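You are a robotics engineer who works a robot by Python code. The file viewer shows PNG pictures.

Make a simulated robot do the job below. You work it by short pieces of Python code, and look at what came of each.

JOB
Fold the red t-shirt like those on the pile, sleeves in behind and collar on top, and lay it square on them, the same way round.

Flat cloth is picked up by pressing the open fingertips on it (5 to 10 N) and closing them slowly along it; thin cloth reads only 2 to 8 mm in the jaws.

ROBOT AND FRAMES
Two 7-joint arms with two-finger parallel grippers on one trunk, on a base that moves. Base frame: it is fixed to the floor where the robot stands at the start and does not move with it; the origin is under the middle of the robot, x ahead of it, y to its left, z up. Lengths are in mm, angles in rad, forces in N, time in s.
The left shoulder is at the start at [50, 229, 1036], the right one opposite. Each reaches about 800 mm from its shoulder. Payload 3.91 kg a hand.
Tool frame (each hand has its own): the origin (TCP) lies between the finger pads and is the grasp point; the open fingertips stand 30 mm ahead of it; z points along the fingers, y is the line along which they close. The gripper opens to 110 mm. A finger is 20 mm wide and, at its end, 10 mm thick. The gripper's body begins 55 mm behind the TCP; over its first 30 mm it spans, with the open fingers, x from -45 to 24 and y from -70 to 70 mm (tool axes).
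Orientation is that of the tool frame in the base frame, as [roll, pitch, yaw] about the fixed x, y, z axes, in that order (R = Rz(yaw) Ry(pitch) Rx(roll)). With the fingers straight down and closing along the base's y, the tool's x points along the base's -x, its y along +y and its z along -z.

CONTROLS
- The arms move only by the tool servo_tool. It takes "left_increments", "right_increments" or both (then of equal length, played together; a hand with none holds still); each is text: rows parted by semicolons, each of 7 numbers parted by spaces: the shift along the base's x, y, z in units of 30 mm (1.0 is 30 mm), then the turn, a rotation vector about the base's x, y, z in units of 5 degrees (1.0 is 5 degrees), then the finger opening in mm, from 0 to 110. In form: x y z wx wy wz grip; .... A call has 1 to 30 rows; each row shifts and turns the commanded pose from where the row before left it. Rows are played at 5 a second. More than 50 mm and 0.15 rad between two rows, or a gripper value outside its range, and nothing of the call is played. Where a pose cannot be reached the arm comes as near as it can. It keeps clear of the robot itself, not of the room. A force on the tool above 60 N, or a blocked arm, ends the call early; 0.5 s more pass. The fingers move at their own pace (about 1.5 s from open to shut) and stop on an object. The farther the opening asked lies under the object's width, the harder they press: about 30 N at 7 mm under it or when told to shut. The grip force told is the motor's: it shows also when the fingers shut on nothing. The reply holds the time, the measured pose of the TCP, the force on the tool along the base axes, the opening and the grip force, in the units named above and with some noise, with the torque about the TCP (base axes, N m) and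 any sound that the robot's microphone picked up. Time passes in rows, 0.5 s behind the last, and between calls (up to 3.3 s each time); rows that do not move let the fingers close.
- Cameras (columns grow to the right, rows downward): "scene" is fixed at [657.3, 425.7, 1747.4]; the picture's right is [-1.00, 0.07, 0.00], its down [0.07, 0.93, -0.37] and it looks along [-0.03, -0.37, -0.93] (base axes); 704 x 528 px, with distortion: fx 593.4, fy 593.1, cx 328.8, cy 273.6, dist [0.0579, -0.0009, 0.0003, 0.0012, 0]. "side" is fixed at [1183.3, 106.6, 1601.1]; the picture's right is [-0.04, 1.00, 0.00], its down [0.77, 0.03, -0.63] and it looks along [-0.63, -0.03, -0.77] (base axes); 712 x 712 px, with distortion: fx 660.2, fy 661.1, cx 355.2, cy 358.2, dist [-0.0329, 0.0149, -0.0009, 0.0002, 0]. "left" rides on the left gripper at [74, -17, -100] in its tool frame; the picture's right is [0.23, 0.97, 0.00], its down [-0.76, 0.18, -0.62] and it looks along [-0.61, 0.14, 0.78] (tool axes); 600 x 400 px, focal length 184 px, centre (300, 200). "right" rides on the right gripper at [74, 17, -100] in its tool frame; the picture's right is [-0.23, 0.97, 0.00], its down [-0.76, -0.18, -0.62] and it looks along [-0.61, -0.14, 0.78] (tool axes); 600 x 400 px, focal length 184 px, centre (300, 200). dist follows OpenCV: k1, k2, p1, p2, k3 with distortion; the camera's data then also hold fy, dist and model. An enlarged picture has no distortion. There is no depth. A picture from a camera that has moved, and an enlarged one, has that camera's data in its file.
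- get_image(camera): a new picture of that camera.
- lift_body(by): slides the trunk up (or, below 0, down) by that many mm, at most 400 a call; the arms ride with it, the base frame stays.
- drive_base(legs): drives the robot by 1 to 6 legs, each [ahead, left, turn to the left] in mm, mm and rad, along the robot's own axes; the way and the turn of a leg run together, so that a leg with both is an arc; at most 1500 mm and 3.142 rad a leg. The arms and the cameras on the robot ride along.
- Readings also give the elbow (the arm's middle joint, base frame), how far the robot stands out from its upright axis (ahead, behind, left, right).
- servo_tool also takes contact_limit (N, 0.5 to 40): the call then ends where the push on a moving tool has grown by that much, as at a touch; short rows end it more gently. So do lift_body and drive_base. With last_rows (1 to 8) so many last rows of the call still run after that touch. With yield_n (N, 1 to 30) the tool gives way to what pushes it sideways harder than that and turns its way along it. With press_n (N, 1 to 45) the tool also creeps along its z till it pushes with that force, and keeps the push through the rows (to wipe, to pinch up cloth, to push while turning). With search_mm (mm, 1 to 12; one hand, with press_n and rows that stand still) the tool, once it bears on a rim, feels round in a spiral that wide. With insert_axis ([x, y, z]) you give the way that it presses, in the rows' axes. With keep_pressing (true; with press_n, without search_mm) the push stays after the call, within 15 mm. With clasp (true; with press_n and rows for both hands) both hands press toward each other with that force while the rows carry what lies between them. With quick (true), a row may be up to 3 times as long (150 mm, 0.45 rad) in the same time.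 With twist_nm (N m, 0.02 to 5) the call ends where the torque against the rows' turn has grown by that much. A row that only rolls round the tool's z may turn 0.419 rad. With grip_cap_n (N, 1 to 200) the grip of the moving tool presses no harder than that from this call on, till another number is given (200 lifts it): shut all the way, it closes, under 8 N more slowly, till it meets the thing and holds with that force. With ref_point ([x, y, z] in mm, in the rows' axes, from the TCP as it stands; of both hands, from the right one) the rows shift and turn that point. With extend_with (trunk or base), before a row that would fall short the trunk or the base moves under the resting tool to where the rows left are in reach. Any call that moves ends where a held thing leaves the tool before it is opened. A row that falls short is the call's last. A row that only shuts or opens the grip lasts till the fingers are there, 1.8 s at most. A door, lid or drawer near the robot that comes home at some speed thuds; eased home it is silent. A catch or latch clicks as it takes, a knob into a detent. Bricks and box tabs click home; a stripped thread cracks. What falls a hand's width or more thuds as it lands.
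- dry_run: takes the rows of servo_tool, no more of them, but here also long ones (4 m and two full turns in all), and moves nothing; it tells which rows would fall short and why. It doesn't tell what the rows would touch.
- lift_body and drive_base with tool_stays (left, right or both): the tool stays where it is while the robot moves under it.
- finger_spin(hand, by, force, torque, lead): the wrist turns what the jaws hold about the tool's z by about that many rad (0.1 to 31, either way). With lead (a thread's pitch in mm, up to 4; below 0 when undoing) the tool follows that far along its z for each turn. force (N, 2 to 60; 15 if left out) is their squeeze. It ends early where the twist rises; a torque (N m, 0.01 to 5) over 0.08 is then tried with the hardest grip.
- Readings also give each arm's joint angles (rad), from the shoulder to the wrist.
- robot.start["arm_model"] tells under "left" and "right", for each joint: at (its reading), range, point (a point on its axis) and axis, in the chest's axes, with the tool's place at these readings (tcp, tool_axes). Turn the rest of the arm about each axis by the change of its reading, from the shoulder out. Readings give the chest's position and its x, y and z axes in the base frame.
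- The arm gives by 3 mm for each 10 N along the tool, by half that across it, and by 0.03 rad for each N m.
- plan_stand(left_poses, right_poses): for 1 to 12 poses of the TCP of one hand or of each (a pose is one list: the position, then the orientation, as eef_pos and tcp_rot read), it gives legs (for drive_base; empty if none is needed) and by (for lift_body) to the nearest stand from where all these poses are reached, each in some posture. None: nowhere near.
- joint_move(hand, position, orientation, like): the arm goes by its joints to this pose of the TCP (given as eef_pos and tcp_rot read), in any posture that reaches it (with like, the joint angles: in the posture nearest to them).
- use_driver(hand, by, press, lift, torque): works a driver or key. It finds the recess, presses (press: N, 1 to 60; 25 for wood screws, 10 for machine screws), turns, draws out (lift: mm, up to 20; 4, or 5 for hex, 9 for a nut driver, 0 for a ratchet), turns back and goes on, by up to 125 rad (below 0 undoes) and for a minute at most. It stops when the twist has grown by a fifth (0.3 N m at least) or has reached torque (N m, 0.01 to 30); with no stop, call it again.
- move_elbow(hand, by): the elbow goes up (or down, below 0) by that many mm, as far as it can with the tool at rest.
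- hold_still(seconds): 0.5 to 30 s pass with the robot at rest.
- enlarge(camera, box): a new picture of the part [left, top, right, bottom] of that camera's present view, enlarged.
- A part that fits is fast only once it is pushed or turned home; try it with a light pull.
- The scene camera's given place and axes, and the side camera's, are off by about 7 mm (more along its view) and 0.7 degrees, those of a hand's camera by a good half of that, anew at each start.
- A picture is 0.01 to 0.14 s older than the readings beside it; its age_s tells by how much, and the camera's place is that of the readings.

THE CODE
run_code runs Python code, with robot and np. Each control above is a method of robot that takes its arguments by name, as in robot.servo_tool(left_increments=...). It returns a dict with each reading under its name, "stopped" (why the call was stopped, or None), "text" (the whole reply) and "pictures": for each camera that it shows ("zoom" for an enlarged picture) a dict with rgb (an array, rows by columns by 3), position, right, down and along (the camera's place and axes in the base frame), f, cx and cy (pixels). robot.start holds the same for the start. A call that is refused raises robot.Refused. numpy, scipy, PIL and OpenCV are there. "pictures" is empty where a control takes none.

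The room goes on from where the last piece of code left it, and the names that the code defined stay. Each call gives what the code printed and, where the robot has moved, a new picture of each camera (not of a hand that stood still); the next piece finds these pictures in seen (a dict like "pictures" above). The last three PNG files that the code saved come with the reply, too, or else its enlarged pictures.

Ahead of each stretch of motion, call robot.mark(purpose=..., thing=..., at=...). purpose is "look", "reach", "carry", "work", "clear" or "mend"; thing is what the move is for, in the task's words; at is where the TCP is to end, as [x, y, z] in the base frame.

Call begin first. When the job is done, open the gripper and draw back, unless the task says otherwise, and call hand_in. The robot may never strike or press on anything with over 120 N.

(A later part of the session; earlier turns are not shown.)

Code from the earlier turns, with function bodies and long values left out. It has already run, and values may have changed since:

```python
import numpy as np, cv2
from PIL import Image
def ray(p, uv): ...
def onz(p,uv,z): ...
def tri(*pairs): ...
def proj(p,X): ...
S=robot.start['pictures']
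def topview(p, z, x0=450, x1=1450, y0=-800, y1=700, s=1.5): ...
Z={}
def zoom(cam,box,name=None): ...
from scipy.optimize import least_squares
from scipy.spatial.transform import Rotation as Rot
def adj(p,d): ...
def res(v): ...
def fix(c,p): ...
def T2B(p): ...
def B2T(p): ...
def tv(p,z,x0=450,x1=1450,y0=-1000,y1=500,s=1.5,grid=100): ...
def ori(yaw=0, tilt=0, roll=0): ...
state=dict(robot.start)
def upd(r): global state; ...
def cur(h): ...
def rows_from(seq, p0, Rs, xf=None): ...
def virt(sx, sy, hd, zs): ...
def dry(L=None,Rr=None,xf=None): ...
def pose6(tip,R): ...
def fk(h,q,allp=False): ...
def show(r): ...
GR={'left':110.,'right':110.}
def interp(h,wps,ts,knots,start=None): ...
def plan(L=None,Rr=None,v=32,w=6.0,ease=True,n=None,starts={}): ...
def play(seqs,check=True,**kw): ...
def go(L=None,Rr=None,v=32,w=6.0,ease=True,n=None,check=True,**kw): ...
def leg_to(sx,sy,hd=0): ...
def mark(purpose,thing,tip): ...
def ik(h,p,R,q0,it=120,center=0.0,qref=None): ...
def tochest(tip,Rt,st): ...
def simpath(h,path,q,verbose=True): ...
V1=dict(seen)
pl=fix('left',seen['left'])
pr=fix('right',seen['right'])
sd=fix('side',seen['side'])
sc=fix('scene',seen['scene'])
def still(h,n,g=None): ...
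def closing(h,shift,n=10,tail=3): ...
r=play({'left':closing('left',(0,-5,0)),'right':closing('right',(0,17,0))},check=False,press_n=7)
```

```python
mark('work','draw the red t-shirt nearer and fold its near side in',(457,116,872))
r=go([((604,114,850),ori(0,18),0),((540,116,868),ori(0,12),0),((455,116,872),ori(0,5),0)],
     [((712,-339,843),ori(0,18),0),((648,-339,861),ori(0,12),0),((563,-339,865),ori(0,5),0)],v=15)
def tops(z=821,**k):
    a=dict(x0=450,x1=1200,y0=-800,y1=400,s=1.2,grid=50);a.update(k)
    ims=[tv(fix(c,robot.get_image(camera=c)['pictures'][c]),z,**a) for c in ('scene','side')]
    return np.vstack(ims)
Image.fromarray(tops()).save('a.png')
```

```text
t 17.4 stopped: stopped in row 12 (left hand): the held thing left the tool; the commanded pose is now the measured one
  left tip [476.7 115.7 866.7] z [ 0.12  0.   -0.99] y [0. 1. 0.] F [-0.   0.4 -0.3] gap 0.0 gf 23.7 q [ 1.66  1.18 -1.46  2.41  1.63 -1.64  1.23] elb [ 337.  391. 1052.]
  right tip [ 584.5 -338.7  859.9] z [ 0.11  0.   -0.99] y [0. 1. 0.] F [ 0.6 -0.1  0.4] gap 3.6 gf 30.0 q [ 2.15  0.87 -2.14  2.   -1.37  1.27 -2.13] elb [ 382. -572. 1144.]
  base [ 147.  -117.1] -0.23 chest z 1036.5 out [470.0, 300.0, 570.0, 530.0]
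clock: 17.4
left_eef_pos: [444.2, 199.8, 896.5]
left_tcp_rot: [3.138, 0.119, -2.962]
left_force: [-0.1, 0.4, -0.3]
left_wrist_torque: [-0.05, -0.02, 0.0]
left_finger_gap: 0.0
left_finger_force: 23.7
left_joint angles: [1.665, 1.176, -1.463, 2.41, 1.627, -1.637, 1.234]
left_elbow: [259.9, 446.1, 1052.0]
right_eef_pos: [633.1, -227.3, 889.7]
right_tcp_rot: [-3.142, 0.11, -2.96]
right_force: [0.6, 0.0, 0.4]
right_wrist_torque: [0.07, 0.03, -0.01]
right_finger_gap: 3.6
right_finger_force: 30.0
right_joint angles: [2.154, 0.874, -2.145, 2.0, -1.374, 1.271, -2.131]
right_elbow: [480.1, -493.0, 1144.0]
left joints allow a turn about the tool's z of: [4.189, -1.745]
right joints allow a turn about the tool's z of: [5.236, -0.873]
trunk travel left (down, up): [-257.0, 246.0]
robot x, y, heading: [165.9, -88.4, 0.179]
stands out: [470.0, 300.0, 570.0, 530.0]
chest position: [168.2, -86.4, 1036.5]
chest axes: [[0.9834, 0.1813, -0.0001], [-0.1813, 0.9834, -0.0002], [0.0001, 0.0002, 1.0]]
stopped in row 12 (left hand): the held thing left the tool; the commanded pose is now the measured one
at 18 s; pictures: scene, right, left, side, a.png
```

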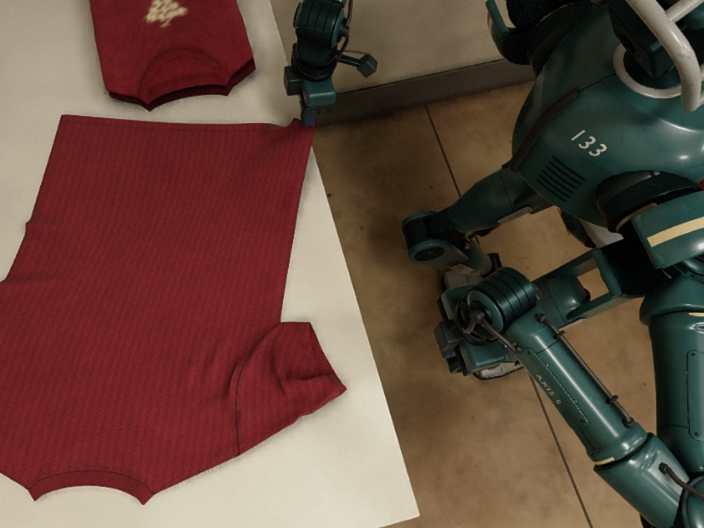

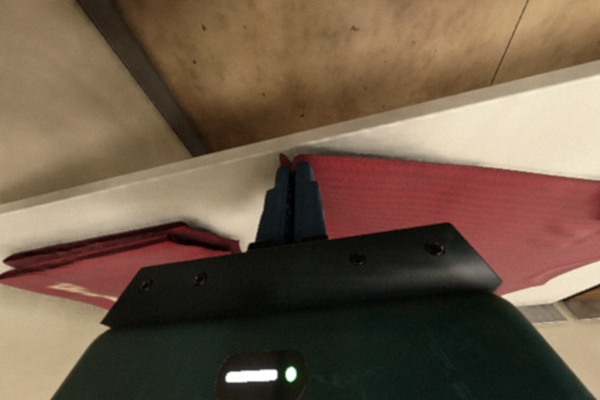

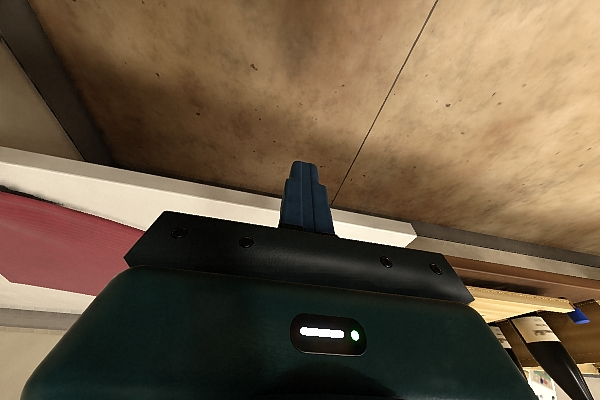

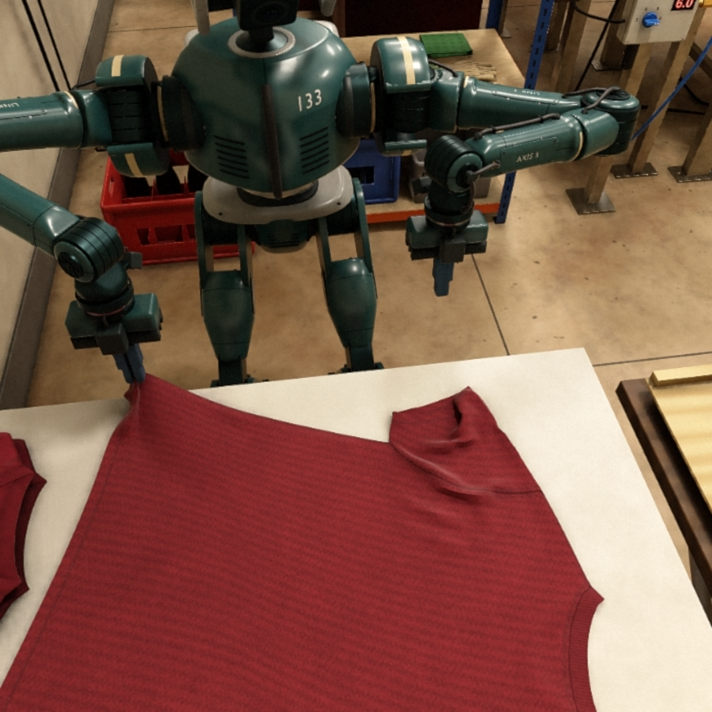

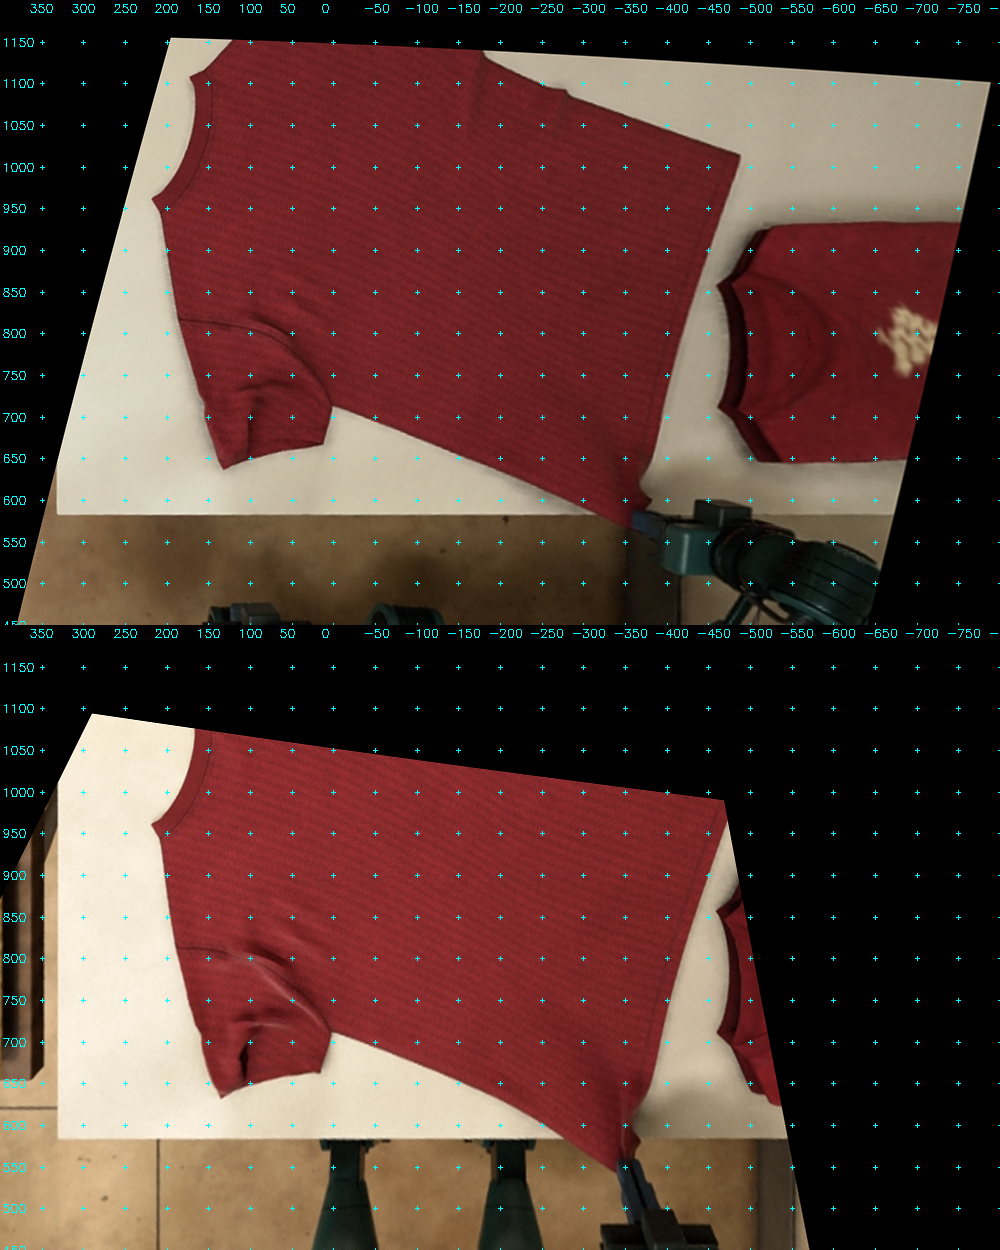

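```python
mark('mend','near sleeve of the red t-shirt',(668,106,831))
r=go(L=[((560,112,880),ori(-8,12),40),((650,108,868),ori(-18,18),40),((666,106,838),ori(-18,20),40)],v=28)
r=play({'left':still('left',7)},check=False,press_n=7,keep_pressing=True)
z=zoom('side',[380,320,540,480],'a.png')
```

```text
t 20.3 stopped: None
  left tip [665.7 105.6 838.8] z [ 0.32 -0.11 -0.94] y [ 0.31  0.95 -0.  ] F [ 0.   0.  -0.1] gap 39.6 gf 0.1 q [ 1.54  0.95 -1.51  1.87  1.37 -1.33  0.62] elb [ 396.  354. 1032.]
  right tip [ 584.7 -339.2  859.8] z [ 0.11  0.   -0.99] y [-0.  1.  0.] F [0.3 0.4 0. ] gap 3.6 gf 30.2 q [ 2.15  0.87 -2.15  2.   -1.37  1.27 -2.13] elb [ 382. -572. 1144.]
  base [ 147.1 -117.1] -0.23 chest z 1036.3 out [540.0, 300.0, 540.0, 530.0]
t 21.8 stopped: None
  left tip [669.5 104.6 831.7] z [ 0.33 -0.1  -0.94] y [0.31 0.95 0.  ] F [-1.5  0.5  6.7] gap 39.6 gf 0.0 q [ 1.53  0.94 -1.51  1.85  1.35 -1.31  0.62] elb [ 398.  353. 1029.]
  right tip [ 584.4 -339.3  860. ] z [ 0.11  0.   -0.99] y [-0.  1.  0.] F [ 0.5  0.1 -0.1] gap 3.6 gf 30.8 q [ 2.15  0.87 -2.15  2.   -1.37  1.27 -2.13] elb [ 382. -572. 1144.]
  base [ 147.1 -117.1] -0.23 chest z 1036.3 out [540.0, 300.0, 530.0, 530.0]
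at 22 s; pictures: scene, left, side, a.png
```

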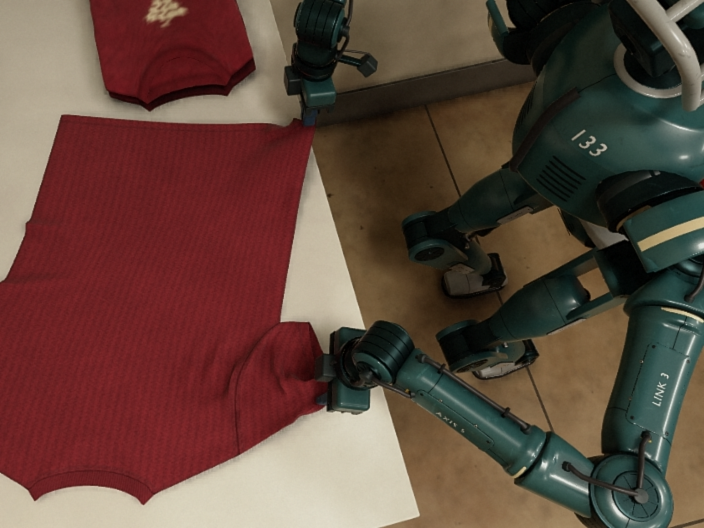

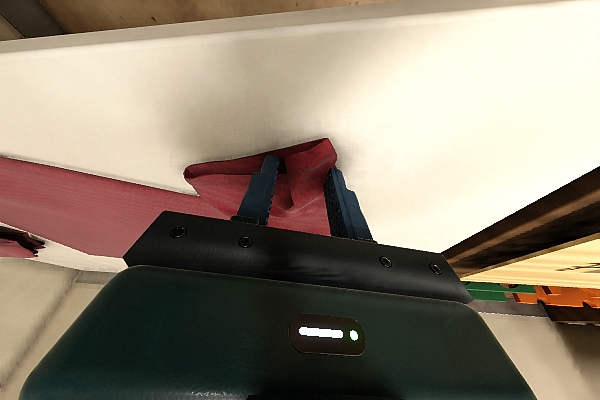

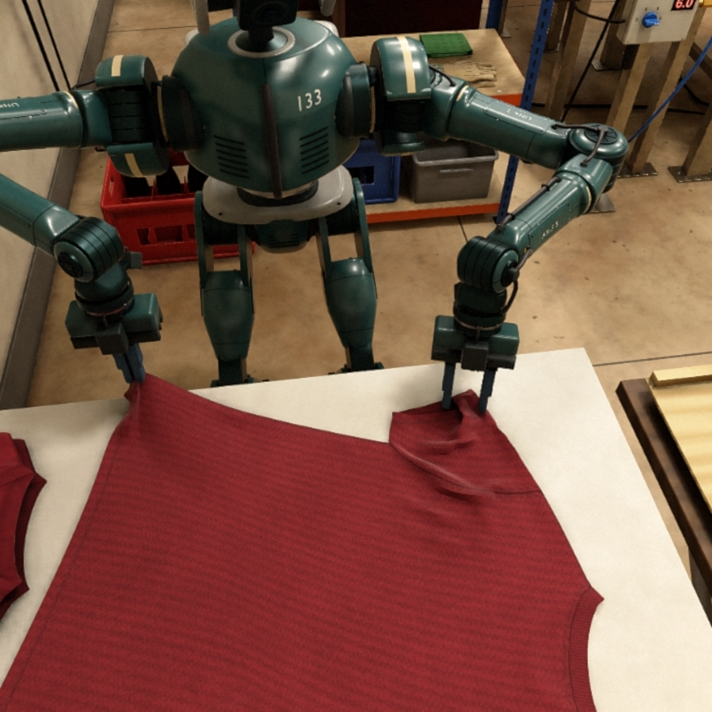

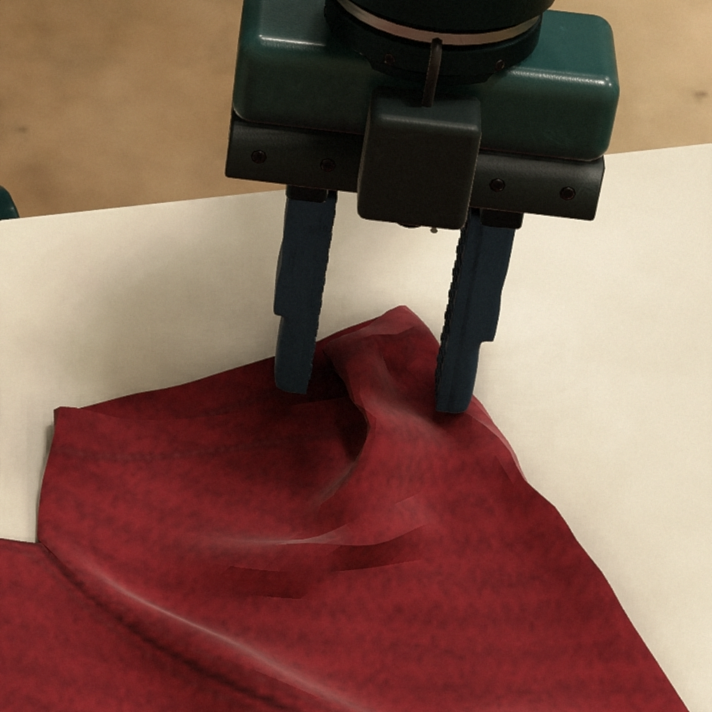

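```python
def closing(h,shift,step=6.5,tail=4):
    p,R=cur(h);g0=GR[h];s=np.array(shift,float)
    n=max(1,int((g0-14)//step));gs=list(np.linspace(g0,14,n+1)[1:])+[0]
    return [(p+s*(1-g/g0),R,g) for g in gs]+[(p+s,R,0)]*tail
r=play({'left':closing('left',(2,6,0))},check=False,press_n=7)
z=zoom('side',[380,320,540,480],'a.png');z=zoom('left',[220,110,400,230],'b.png')
```

```text
t 23.8 stopped: None
  left tip [671.9 109.9 832. ] z [ 0.33 -0.11 -0.94] y [0.31 0.95 0.  ] F [-0.1 -1.5  7.9] gap 4.8 gf 7.2 q [ 1.52  0.96 -1.51  1.84  1.35 -1.31  0.6 ] elb [ 395.  354. 1029.]
  right tip [ 584.5 -339.4  860.1] z [ 0.11  0.   -0.99] y [0. 1. 0.] F [ 0.5  0.2 -0.2] gap 3.6 gf 30.4 q [ 2.15  0.87 -2.15  2.   -1.37  1.27 -2.13] elb [ 382. -572. 1144.]
  base [ 147.1 -117.1] -0.23 chest z 1036.3 out [540.0, 300.0, 540.0, 530.0]
at 24 s; pictures: scene, left, side, a.png, b.png
```

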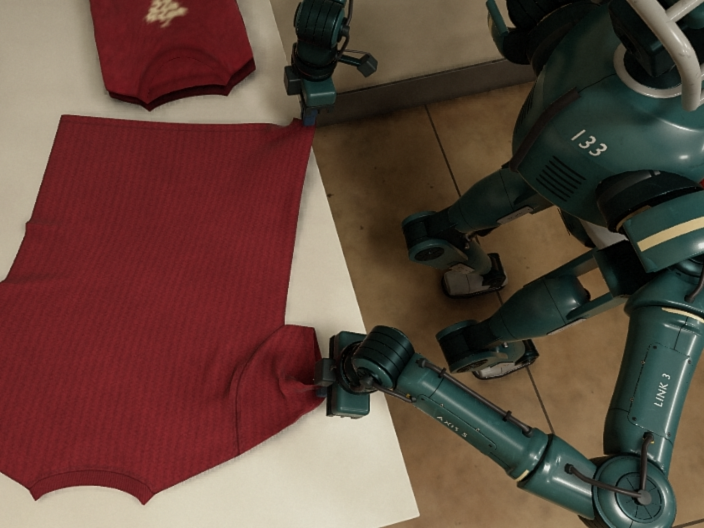

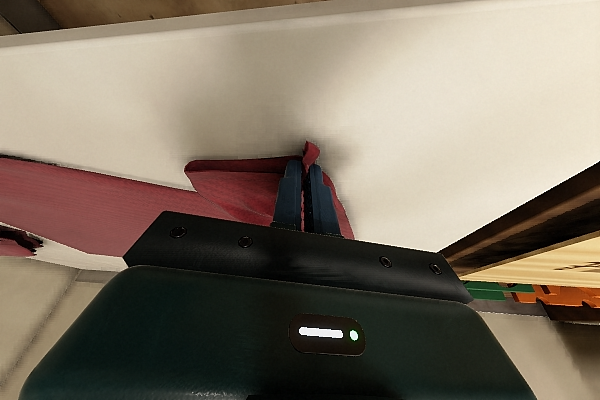

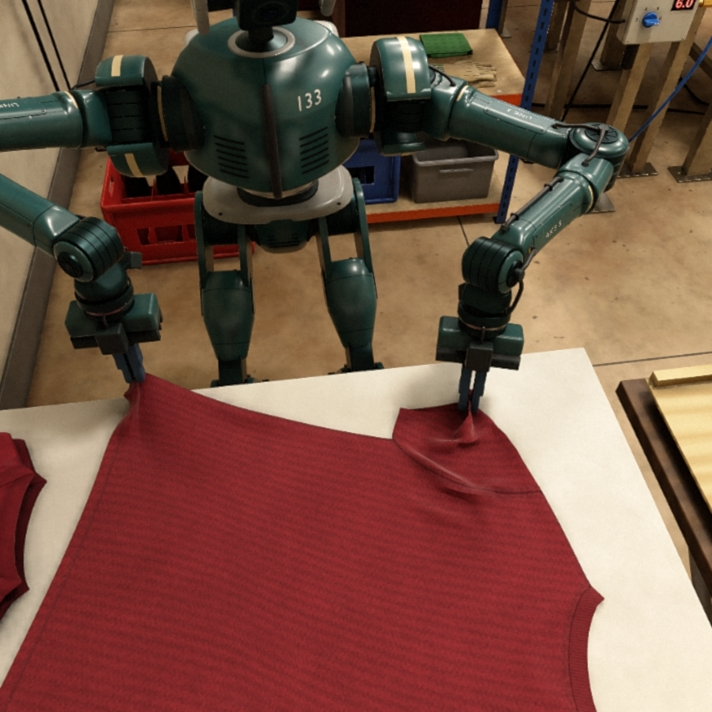

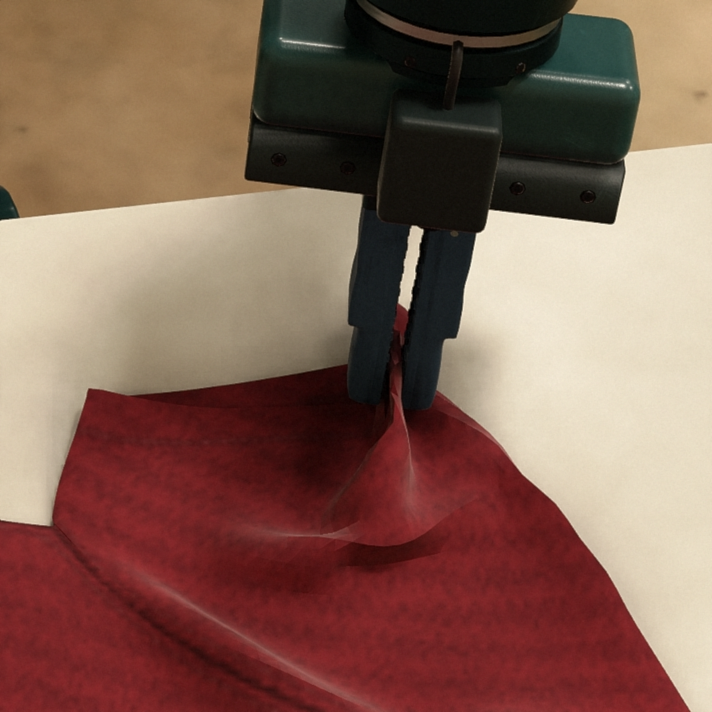

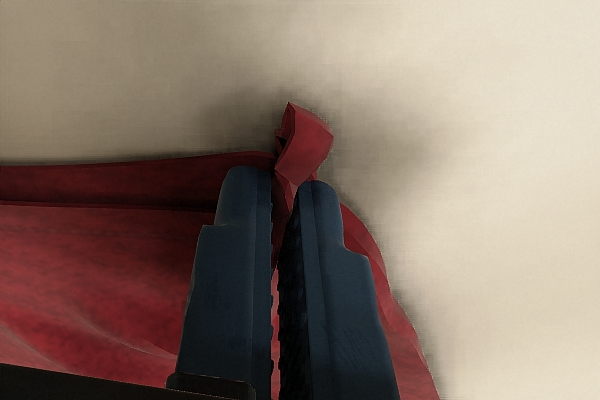

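```python
r=play({'left':still('left',5,0)},check=False)
print(r['text'])
```

```text
t 25.0 stopped: None
  left tip [671.9 109.9 832. ] z [ 0.33 -0.11 -0.94] y [0.31 0.95 0.  ] F [-0.2 -1.6  7.9] gap 4.8 gf 7.3 q [ 1.52  0.96 -1.51  1.84  1.35 -1.31  0.6 ] elb [ 395.  354. 1029.]
  right tip [ 584.5 -339.4  860.1] z [ 0.11  0.   -0.99] y [-0.  1.  0.] F [ 0.4  0.2 -0.1] gap 3.6 gf 29.9 q [ 2.15  0.87 -2.15  2.   -1.37  1.27 -2.13] elb [ 382. -572. 1144.]
  base [ 147.1 -117.1] -0.23 chest z 1036.3 out [540.0, 300.0, 540.0, 530.0]
clock: 25.0
left_eef_pos: [630.3, 231.6, 860.1]
left_tcp_rot: [3.139, 0.356, 3.009]
left_force: [0.1, -1.6, 7.9]
left_mean force: [0.12, -1.53, 7.87]
left_wrist_torque: [-0.05, -0.03, 0.01]
left_finger_gap: 4.8
left_finger_force: 7.3
left_joint angles: [1.525, 0.955, -1.508, 1.845, 1.354, -1.306, 0.599]
left_elbow: [323.9, 419.9, 1029.1]
right_eef_pos: [633.2, -228.0, 889.9]
right_tcp_rot: [3.14, 0.112, -2.958]
right_force: [0.4, 0.3, -0.1]
right_mean force: [0.4, 0.3, -0.18]
right_wrist_torque: [0.05, -0.01, 0.0]
right_finger_gap: 3.6
right_finger_force: 29.9
right_joint angles: [2.155, 0.874, -2.147, 2.0, -1.374, 1.271, -2.133]
right_elbow: [480.1, -493.0, 1144.0]
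left joints allow a turn about the tool's z of: [3.491, -2.443]
trunk travel left (down, up): [-257.0, 246.0]
robot x, y, heading: [166.0, -88.4, 0.179]
stands out: [540.0, 300.0, 540.0, 530.0]
chest position: [167.8, -86.9, 1036.3]
chest axes: [[0.9834, 0.1812, 0.0007], [-0.1812, 0.9834, 0.0004], [-0.0006, -0.0006, 1.0]]
at 25 s; pictures: scene, side
```

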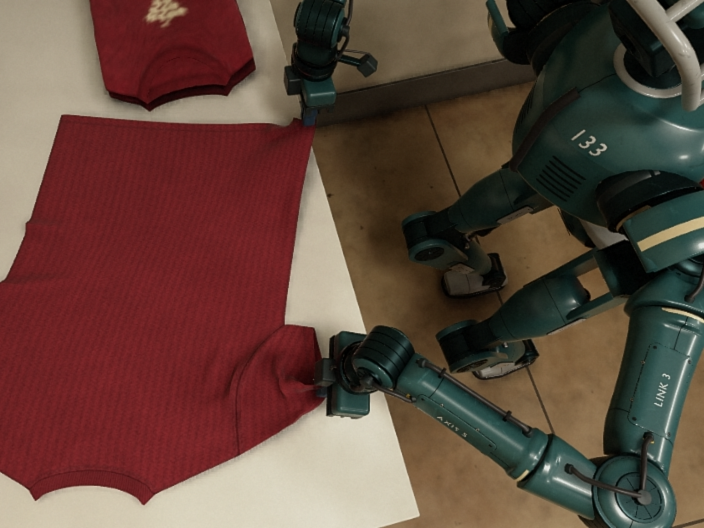

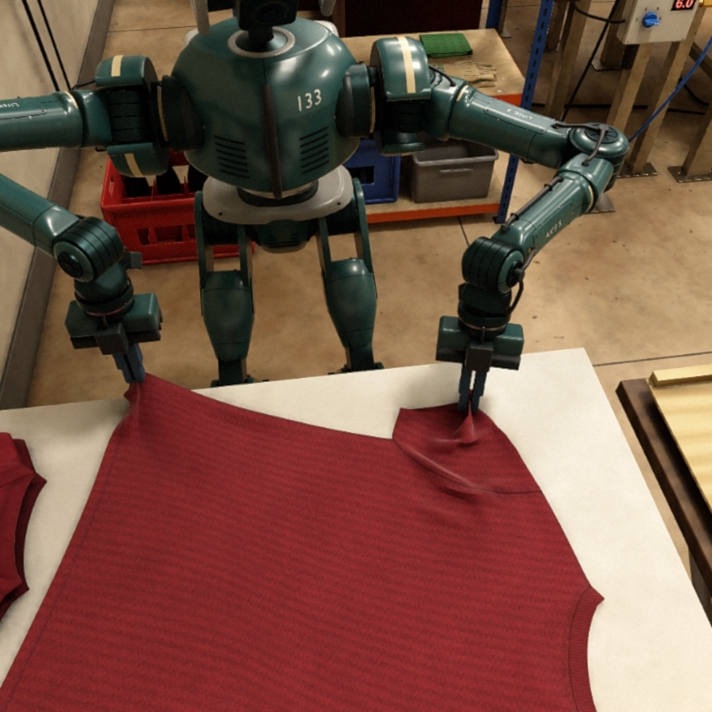

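```python
pr=robot.get_image(camera='right')['pictures']['right'];pl=robot.get_image(camera='left')['pictures']['left']
z1=zoom('right',[440,180,600,300]);z2=zoom('left',[0,170,180,310]);z3=zoom('left',[420,180,600,310])
print(z1['rgb'].shape,z2['rgb'].shape,z3['rgb'].shape)
def hcat(ims):
    H=max(i.shape[0] for i in ims);return np.hstack([np.pad(i,((0,H-i.shape[0]),(0,0),(0,0))) for i in ims])
Image.fromarray(hcat([z1['rgb'],z2['rgb'],z3['rgb']])).save('a.png')
Image.fromarray(np.vstack([tv(fix('right',pr),818,x0=700,x1=1600,s=1.8),tv(fix('right',V1['right']),818,x0=700,x1=1600,s=1.8)])).save('b.png')
z=zoom('scene',[0,100,220,320],'c.png')
```

```text
(400, 600, 3) (400, 600, 3) (400, 600, 3)
at 26 s; pictures: a.png, b.png, c.png
```

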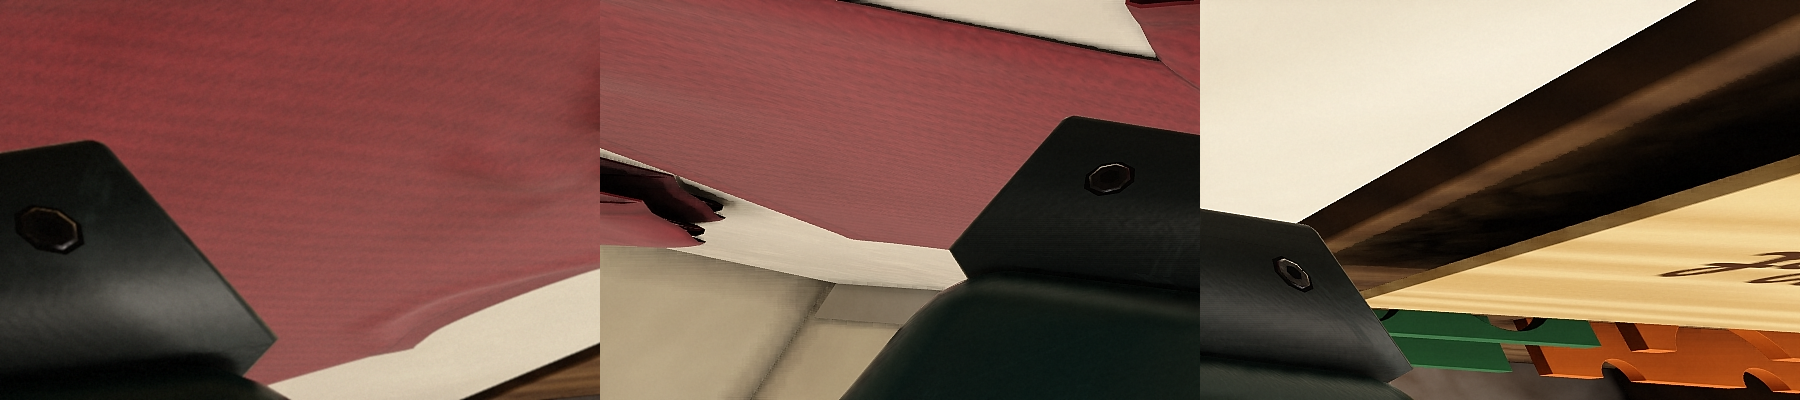

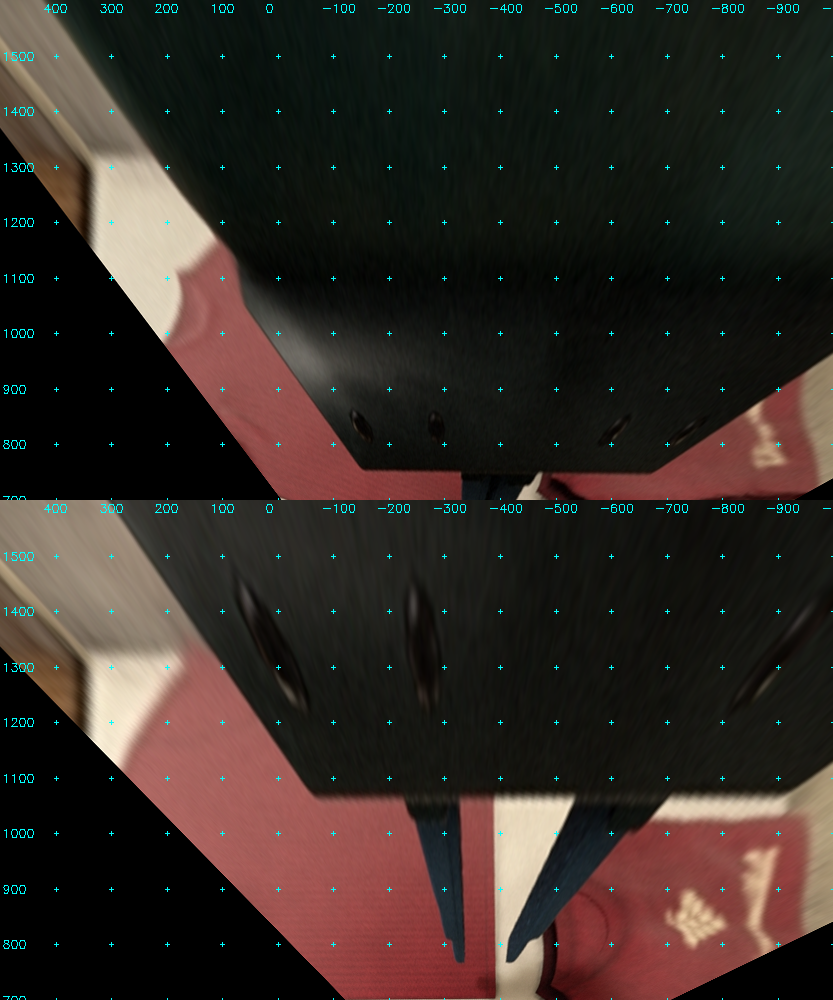

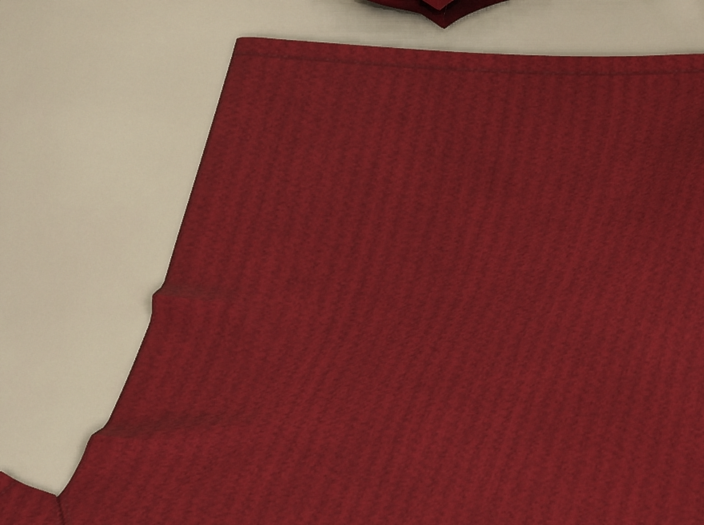

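```python
r=play({'left':still('left',5,0)},check=False,grip_cap_n=30)
```

```text
t 27.0 stopped: None
  left tip [671.9 109.9 832. ] z [ 0.33 -0.11 -0.94] y [0.31 0.95 0.  ] F [-0.1 -1.6  7.8] gap 4.8 gf 7.5 q [ 1.52  0.96 -1.51  1.84  1.35 -1.31  0.6 ] elb [ 395.  354. 1029.]
  right tip [ 584.4 -339.4  860.1] z [ 0.11  0.   -0.99] y [-0.  1.  0.] F [ 0.5  0.2 -0.2] gap 3.6 gf 29.5 q [ 2.15  0.87 -2.15  2.   -1.37  1.27 -2.13] elb [ 382. -572. 1144.]
  base [ 147.1 -117.1] -0.23 chest z 1036.3 out [540.0, 300.0, 540.0, 530.0]
at 27 s; pictures: scene, side
```

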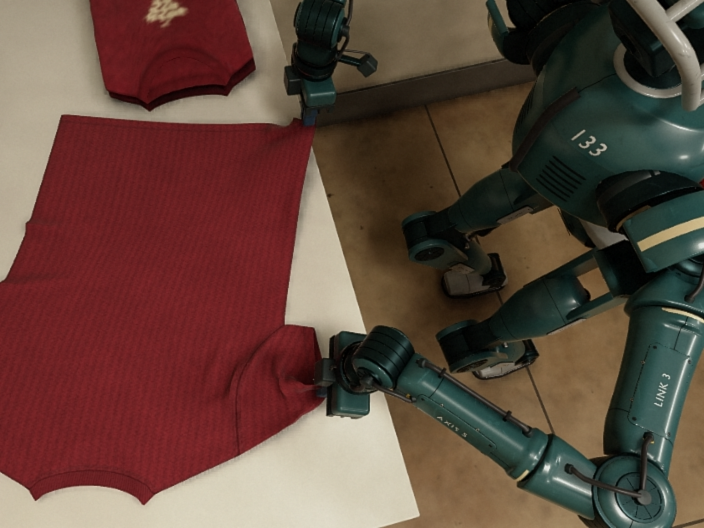

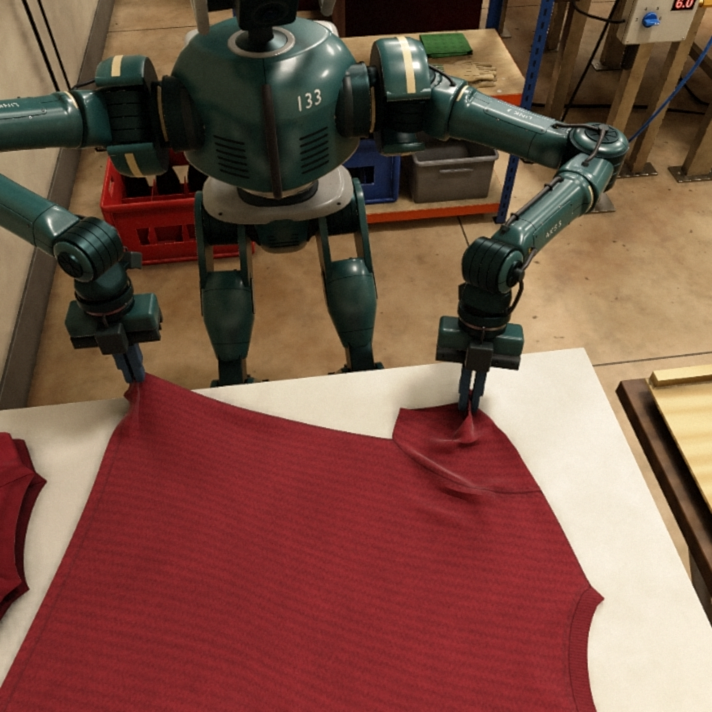

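```python
mark('mend','pull the red t-shirt straight by its sleeve',(470,112,868))
r=go(L=[((668,110,848),ori(-17,19),0),((635,114,862),ori(-14,16),0)],v=10,grip_cap_n=200)
z=zoom('side',[380,300,540,460],'a.png')
```

```text
t 29.0 stopped: None
  left tip [634.7 115.2 857.5] z [ 0.26 -0.07 -0.96] y [ 0.24  0.97 -0.  ] F [ 0.6 -0.4 -0.4] gap 4.4 gf 6.5 q [ 1.58  0.99 -1.47  1.93  1.44 -1.46  0.7 ] elb [ 387.  361. 1040.]
  right tip [ 584.8 -339.2  859.9] z [ 0.11  0.   -0.99] y [-0.  1.  0.] F [0.4 0.1 0.2] gap 3.6 gf 29.8 q [ 2.15  0.87 -2.15  2.   -1.37  1.27 -2.13] elb [ 382. -572. 1144.]
  base [ 147.1 -117.1] -0.23 chest z 1036.3 out [510.0, 300.0, 540.0, 530.0]
at 29 s; pictures: scene, left, side, a.png
```

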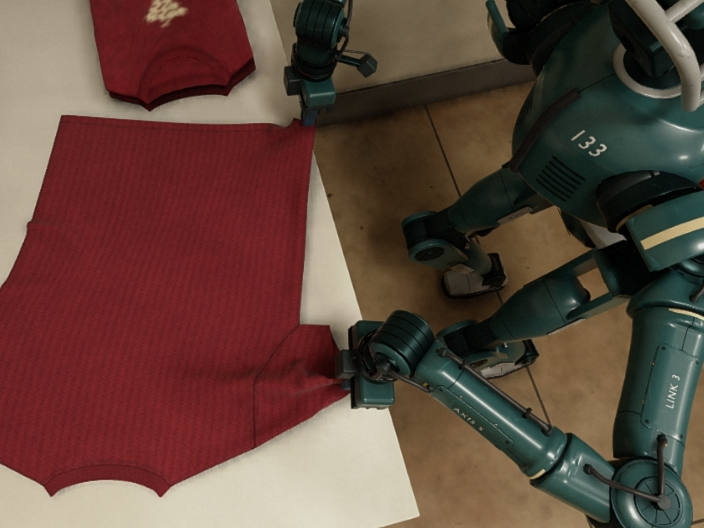

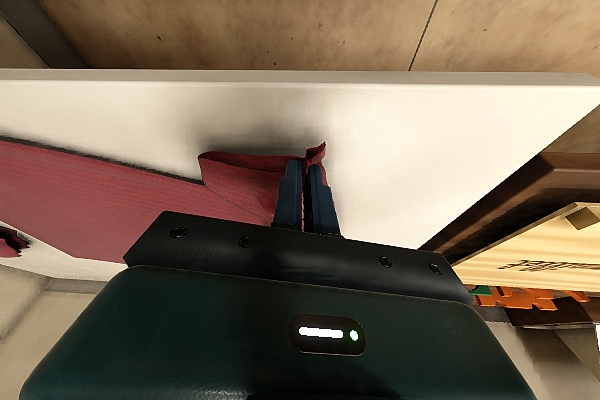

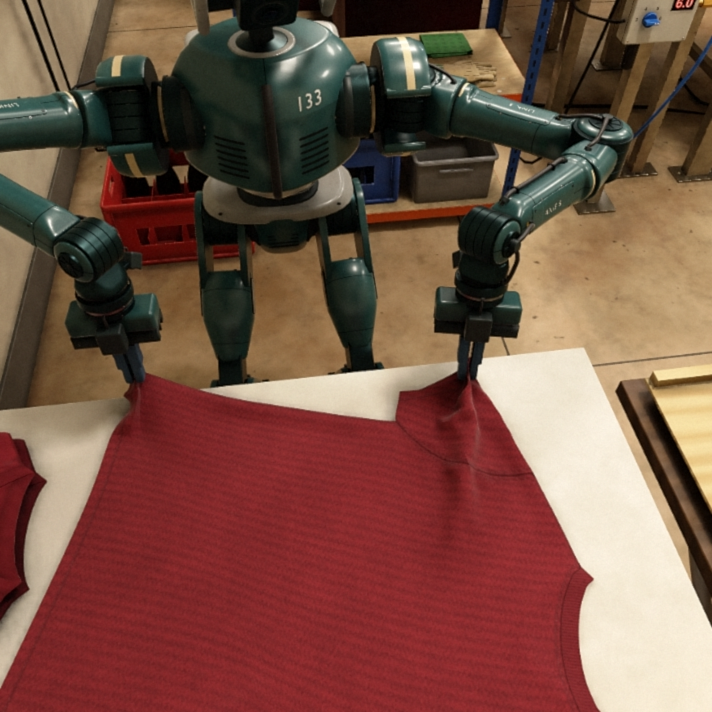

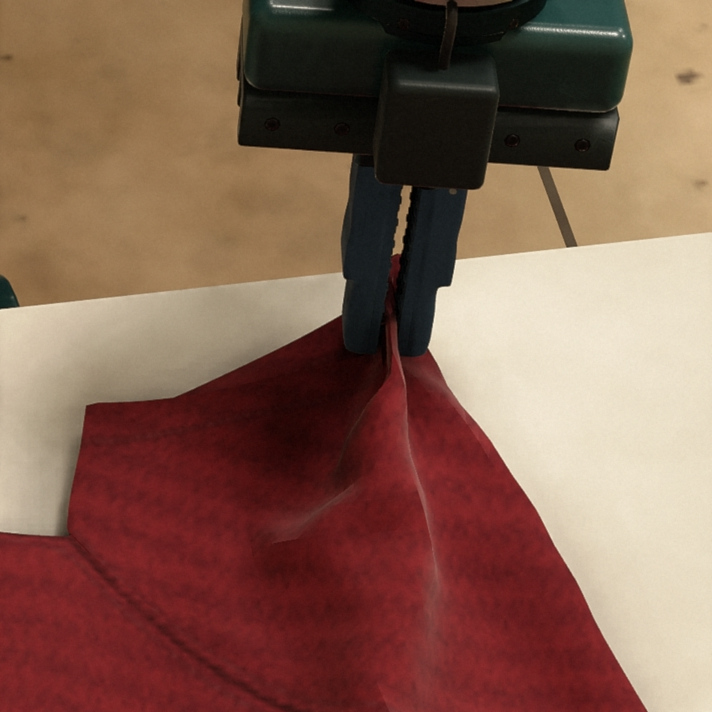

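```python
r=go(L=[((545,120,866),ori(-5,10),0)],v=10,contact_limit=2.5)
Image.fromarray(tops()).save('a.png')
```

```text
t 32.0 stopped: stopped in row 7 (left hand): the force on the tool changed by as much as was asked; the commanded pose now lies on the row's line, as far along as the tool got
  left tip [590.7 117.2 861.8] z [ 0.22 -0.04 -0.97] y [ 0.17  0.99 -0.01] F [ 1.9 -0.8 -0.4] gap 4.4 gf 6.5 q [ 1.58  1.05 -1.45  2.08  1.47 -1.53  0.86] elb [ 371.  372. 1041.]
  right tip [ 584.8 -339.   859.8] z [ 0.11  0.   -0.99] y [-0.  1.  0.] F [0.3 0.4 0.1] gap 3.6 gf 30.3 q [ 2.15  0.87 -2.15  2.   -1.37  1.27 -2.13] elb [ 382. -572. 1144.]
  base [ 147.1 -117.1] -0.23 chest z 1036.3 out [470.0, 300.0, 550.0, 530.0]
clock: 32.0
left_eef_pos: [552.7, 222.8, 891.0]
left_tcp_rot: [-3.136, 0.229, -3.124]
left_force: [2.0, -0.4, -0.4]
left_wrist_torque: [-0.02, -0.12, 0.0]
left_finger_gap: 4.4
left_finger_force: 6.5
left_joint angles: [1.585, 1.051, -1.45, 2.075, 1.471, -1.529, 0.859]
left_elbow: [297.0, 433.0, 1041.0]
right_eef_pos: [633.5, -227.6, 889.6]
right_tcp_rot: [3.14, 0.11, -2.958]
right_force: [0.2, 0.4, 0.1]
right_wrist_torque: [0.04, 0.0, -0.01]
right_finger_gap: 3.6
right_finger_force: 30.3
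right_joint angles: [2.155, 0.874, -2.147, 2.0, -1.374, 1.271, -2.133]
right_elbow: [480.1, -493.0, 1144.0]
left joints allow a turn about the tool's z of: [3.84, -2.094]
trunk travel left (down, up): [-256.0, 247.0]
robot x, y, heading: [166.0, -88.4, 0.179]
stands out: [470.0, 300.0, 550.0, 530.0]
chest position: [168.3, -86.5, 1036.3]
chest axes: [[0.9834, 0.1813, -0.0002], [-0.1813, 0.9834, 0.0], [0.0002, 0.0, 1.0]]
stopped in row 7 (left hand): the force on the tool changed by as much as was asked; the commanded pose now lies on the row's line, as far along as the tool got
at 32 s; pictures: scene, left, side, a.png
```

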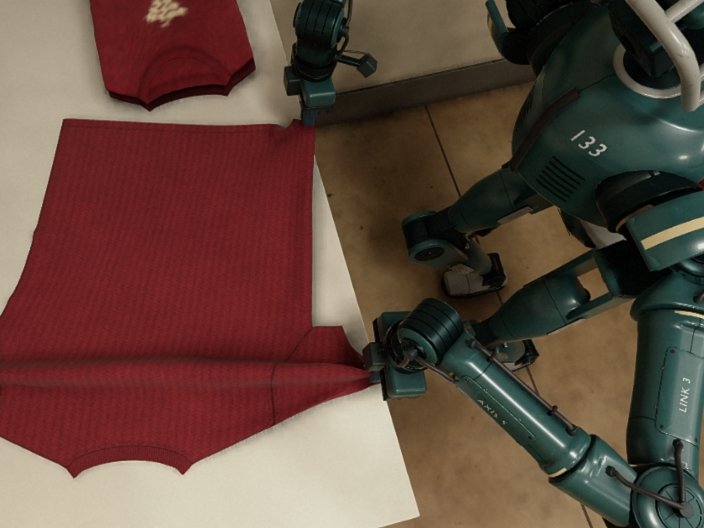

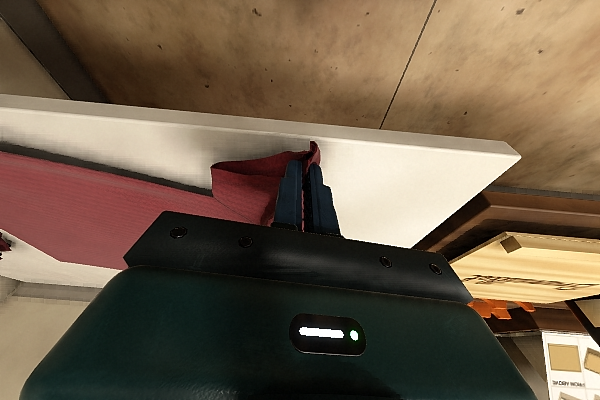

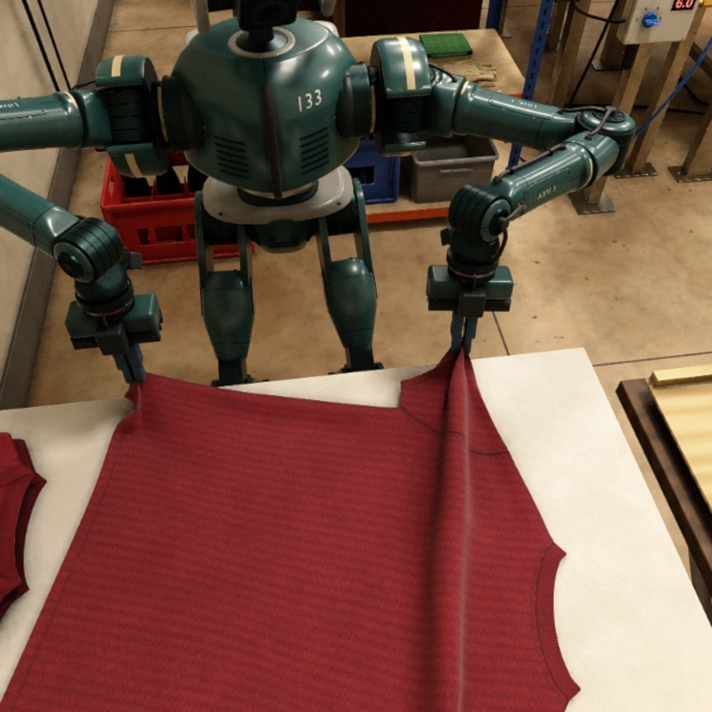

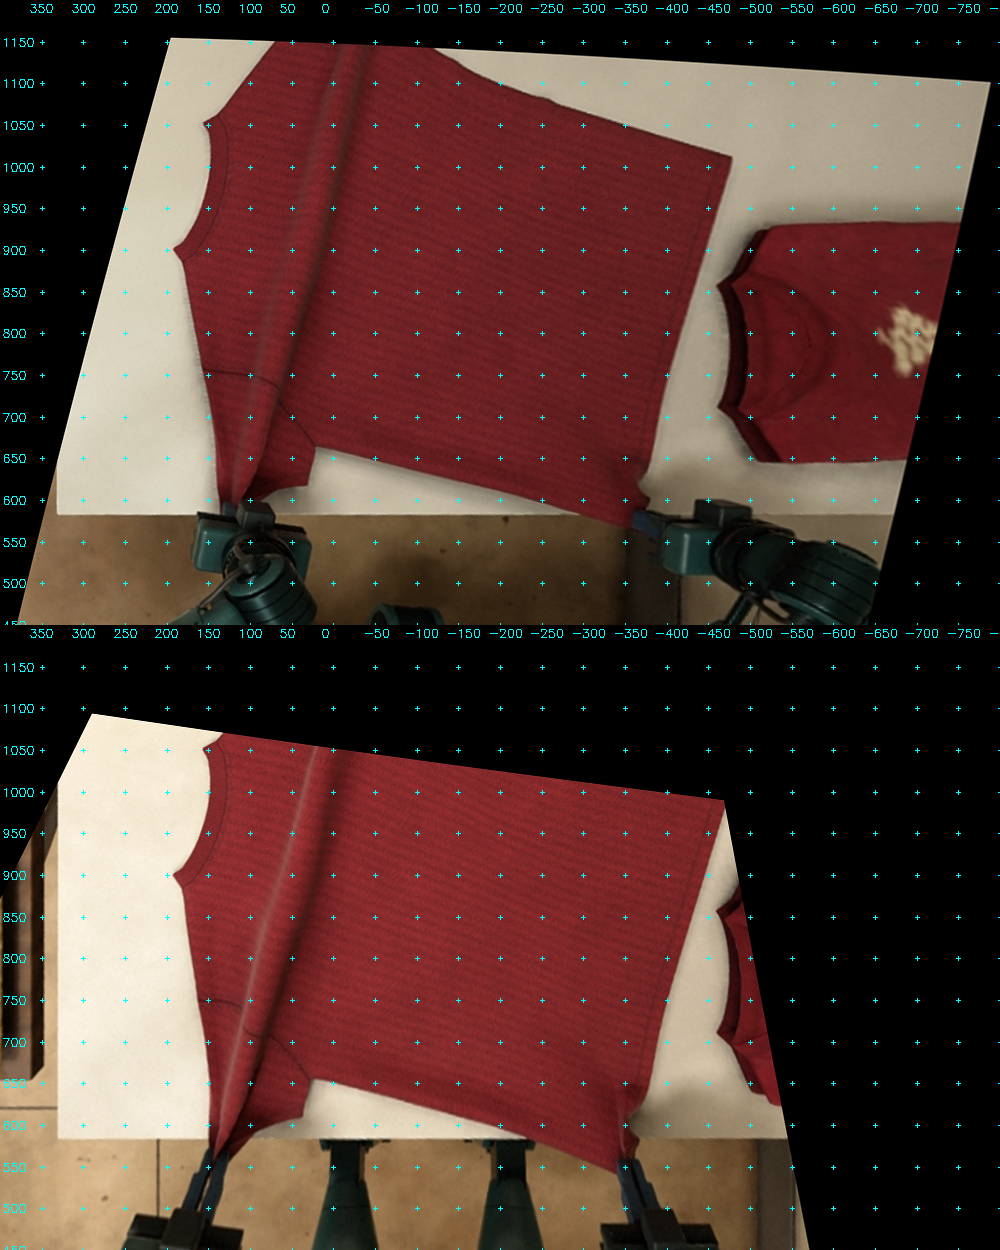

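```python
# strip geometry from the earlier right-hand zoom
r4=fix('right',Z['r4'])
b=B2T(onz(r4,(419,246),818));print('strip base left end',b.round(0))
o,v=ray(r4,(459,297));o=B2T(o);v=B2T(v);print('top',(o+v*(b[0]-o[0])/v[0]).round(0),'cam',o.round(0))
o,v=ray(r4,(419,246));o=B2T(o);v=B2T(v);print('base by y=333',(o+v*(333-o[1])/v[1]).round(0))
for uv in ((232,272),(190,282)):
    o,v=ray(r4,uv);o=B2T(o);v=B2T(v);print((o+v*(b[0]-o[0])/v[0]).round(0))
# left camera at hover: refit its pose on known points and lines
l3=Z['l3'];pl=V1['left']
pts_=[(pl,(181,136),(654,7,821)),(pl,(210,168),(700,25,821)),(pl,(501,151),(582,333,817)),(l3,(453,43),(654,7,821)),(l3,(520,120),(700,25,821))]
lines=[(l3,(0,19),0,700.5,821),(l3,(260,69),0,700.5,821),(l3,(0,192),1,-391,821),(l3,(251,308),1,-391,821),(pl,(355,248),1,None,817)][:4]
def rs(d):
    r=list(d[:3]/6)+list(d[3:]/0.008)
    for p,uv,X_ in pts_: r+=list((B2T(onz(adj(p,d),uv,X_[2]))-X_)[:2]/2)
    for p,uv,ax,val,z in lines: r.append((B2T(onz(adj(p,d),uv,z))[ax]-val)/3)
    return np.array(r)
so=least_squares(rs,np.zeros(6),x_scale=[1,1,1,.001,.001,.001]);print(so.x.round(4),rs(so.x).round(1))
q=adj(l3,so.x)
print('far hem',B2T(onz(q,(251,308),821)).round(0),'far edge',B2T(onz(q,(325,317),821)).round(0),'strip base',B2T(onz(q,(0,297),817)).round(0),B2T(onz(q,(305,331),817)).round(0))
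bx=B2T(onz(q,(150,314),817))[0];o,v=ray(q,(150,354));o=B2T(o);v=B2T(v);print('strip top',(o+v*(bx-o[0])/v[0]).round(0))
# robot front profile from two stands
def inrobot(p,b):
    R=Rot.from_euler('z',-b[2]).as_matrix();q=dict(p);q['position']=R@(np.array(p['position'])-[b[0],b[1],0])
    for k in ('right','down','along'): q[k]=R@np.array(p[k])
    return q
sa=inrobot(fix('side',S['side']),(-0.1,0.1,0.003));sb=inrobot(fix('side',seen['side']),(167.3,-87,0.182))
Image.fromarray(hcat([cv2.resize(S['side']['rgb'][60:400,220:450],None,fx=3,fy=3),cv2.resize(V1['side']['rgb'][100:440,170:400],None,fx=3,fy=3)])).save('a.png')
for st in [(1280,-70,30),(1280,-70,20),(1250,-70,30),(1310,-70,30)]:
    t=robot.plan_stand(left_poses=[pose6((st[0],st[1],830),ori(-15,st[2]))],right_poses=[pose6((1000,-445,824),ori(-15,20))]);print(st,t['text'].replace('\n',' '))
```

```text
strip base left end [1323.  340.  818.]
top [1323.  338.  868.] cam [ 603. -341.  976.]
base by y=333 [1315.  333.  820.]
[1323.  175.  820.]
[1323.  134.  824.]
[ 0.2982  4.7272 -2.1965  0.0072  0.0103  0.0141] [ 0.   0.8 -0.4  0.9  1.3  1.8 -0.2 -0.4 -0.5  1.3  0.7 -0.1  0.6 -0.6
 -0.1 -0.  -0.6 -0.5 -0.3 -0.2]
far hem [1191. -392.  821.] far edge [1191. -307.  821.] strip base [1326. -782.  817.] [1314. -397.  817.]
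strip top [1323. -567.  869.]
(1280, -70, 30) legs: None by: None
(1280, -70, 20) legs: None by: None
(1250, -70, 30) legs: None by: None
(1310, -70, 30) legs: None by: None
at 32 s; pictures: scene, side, a.png
```

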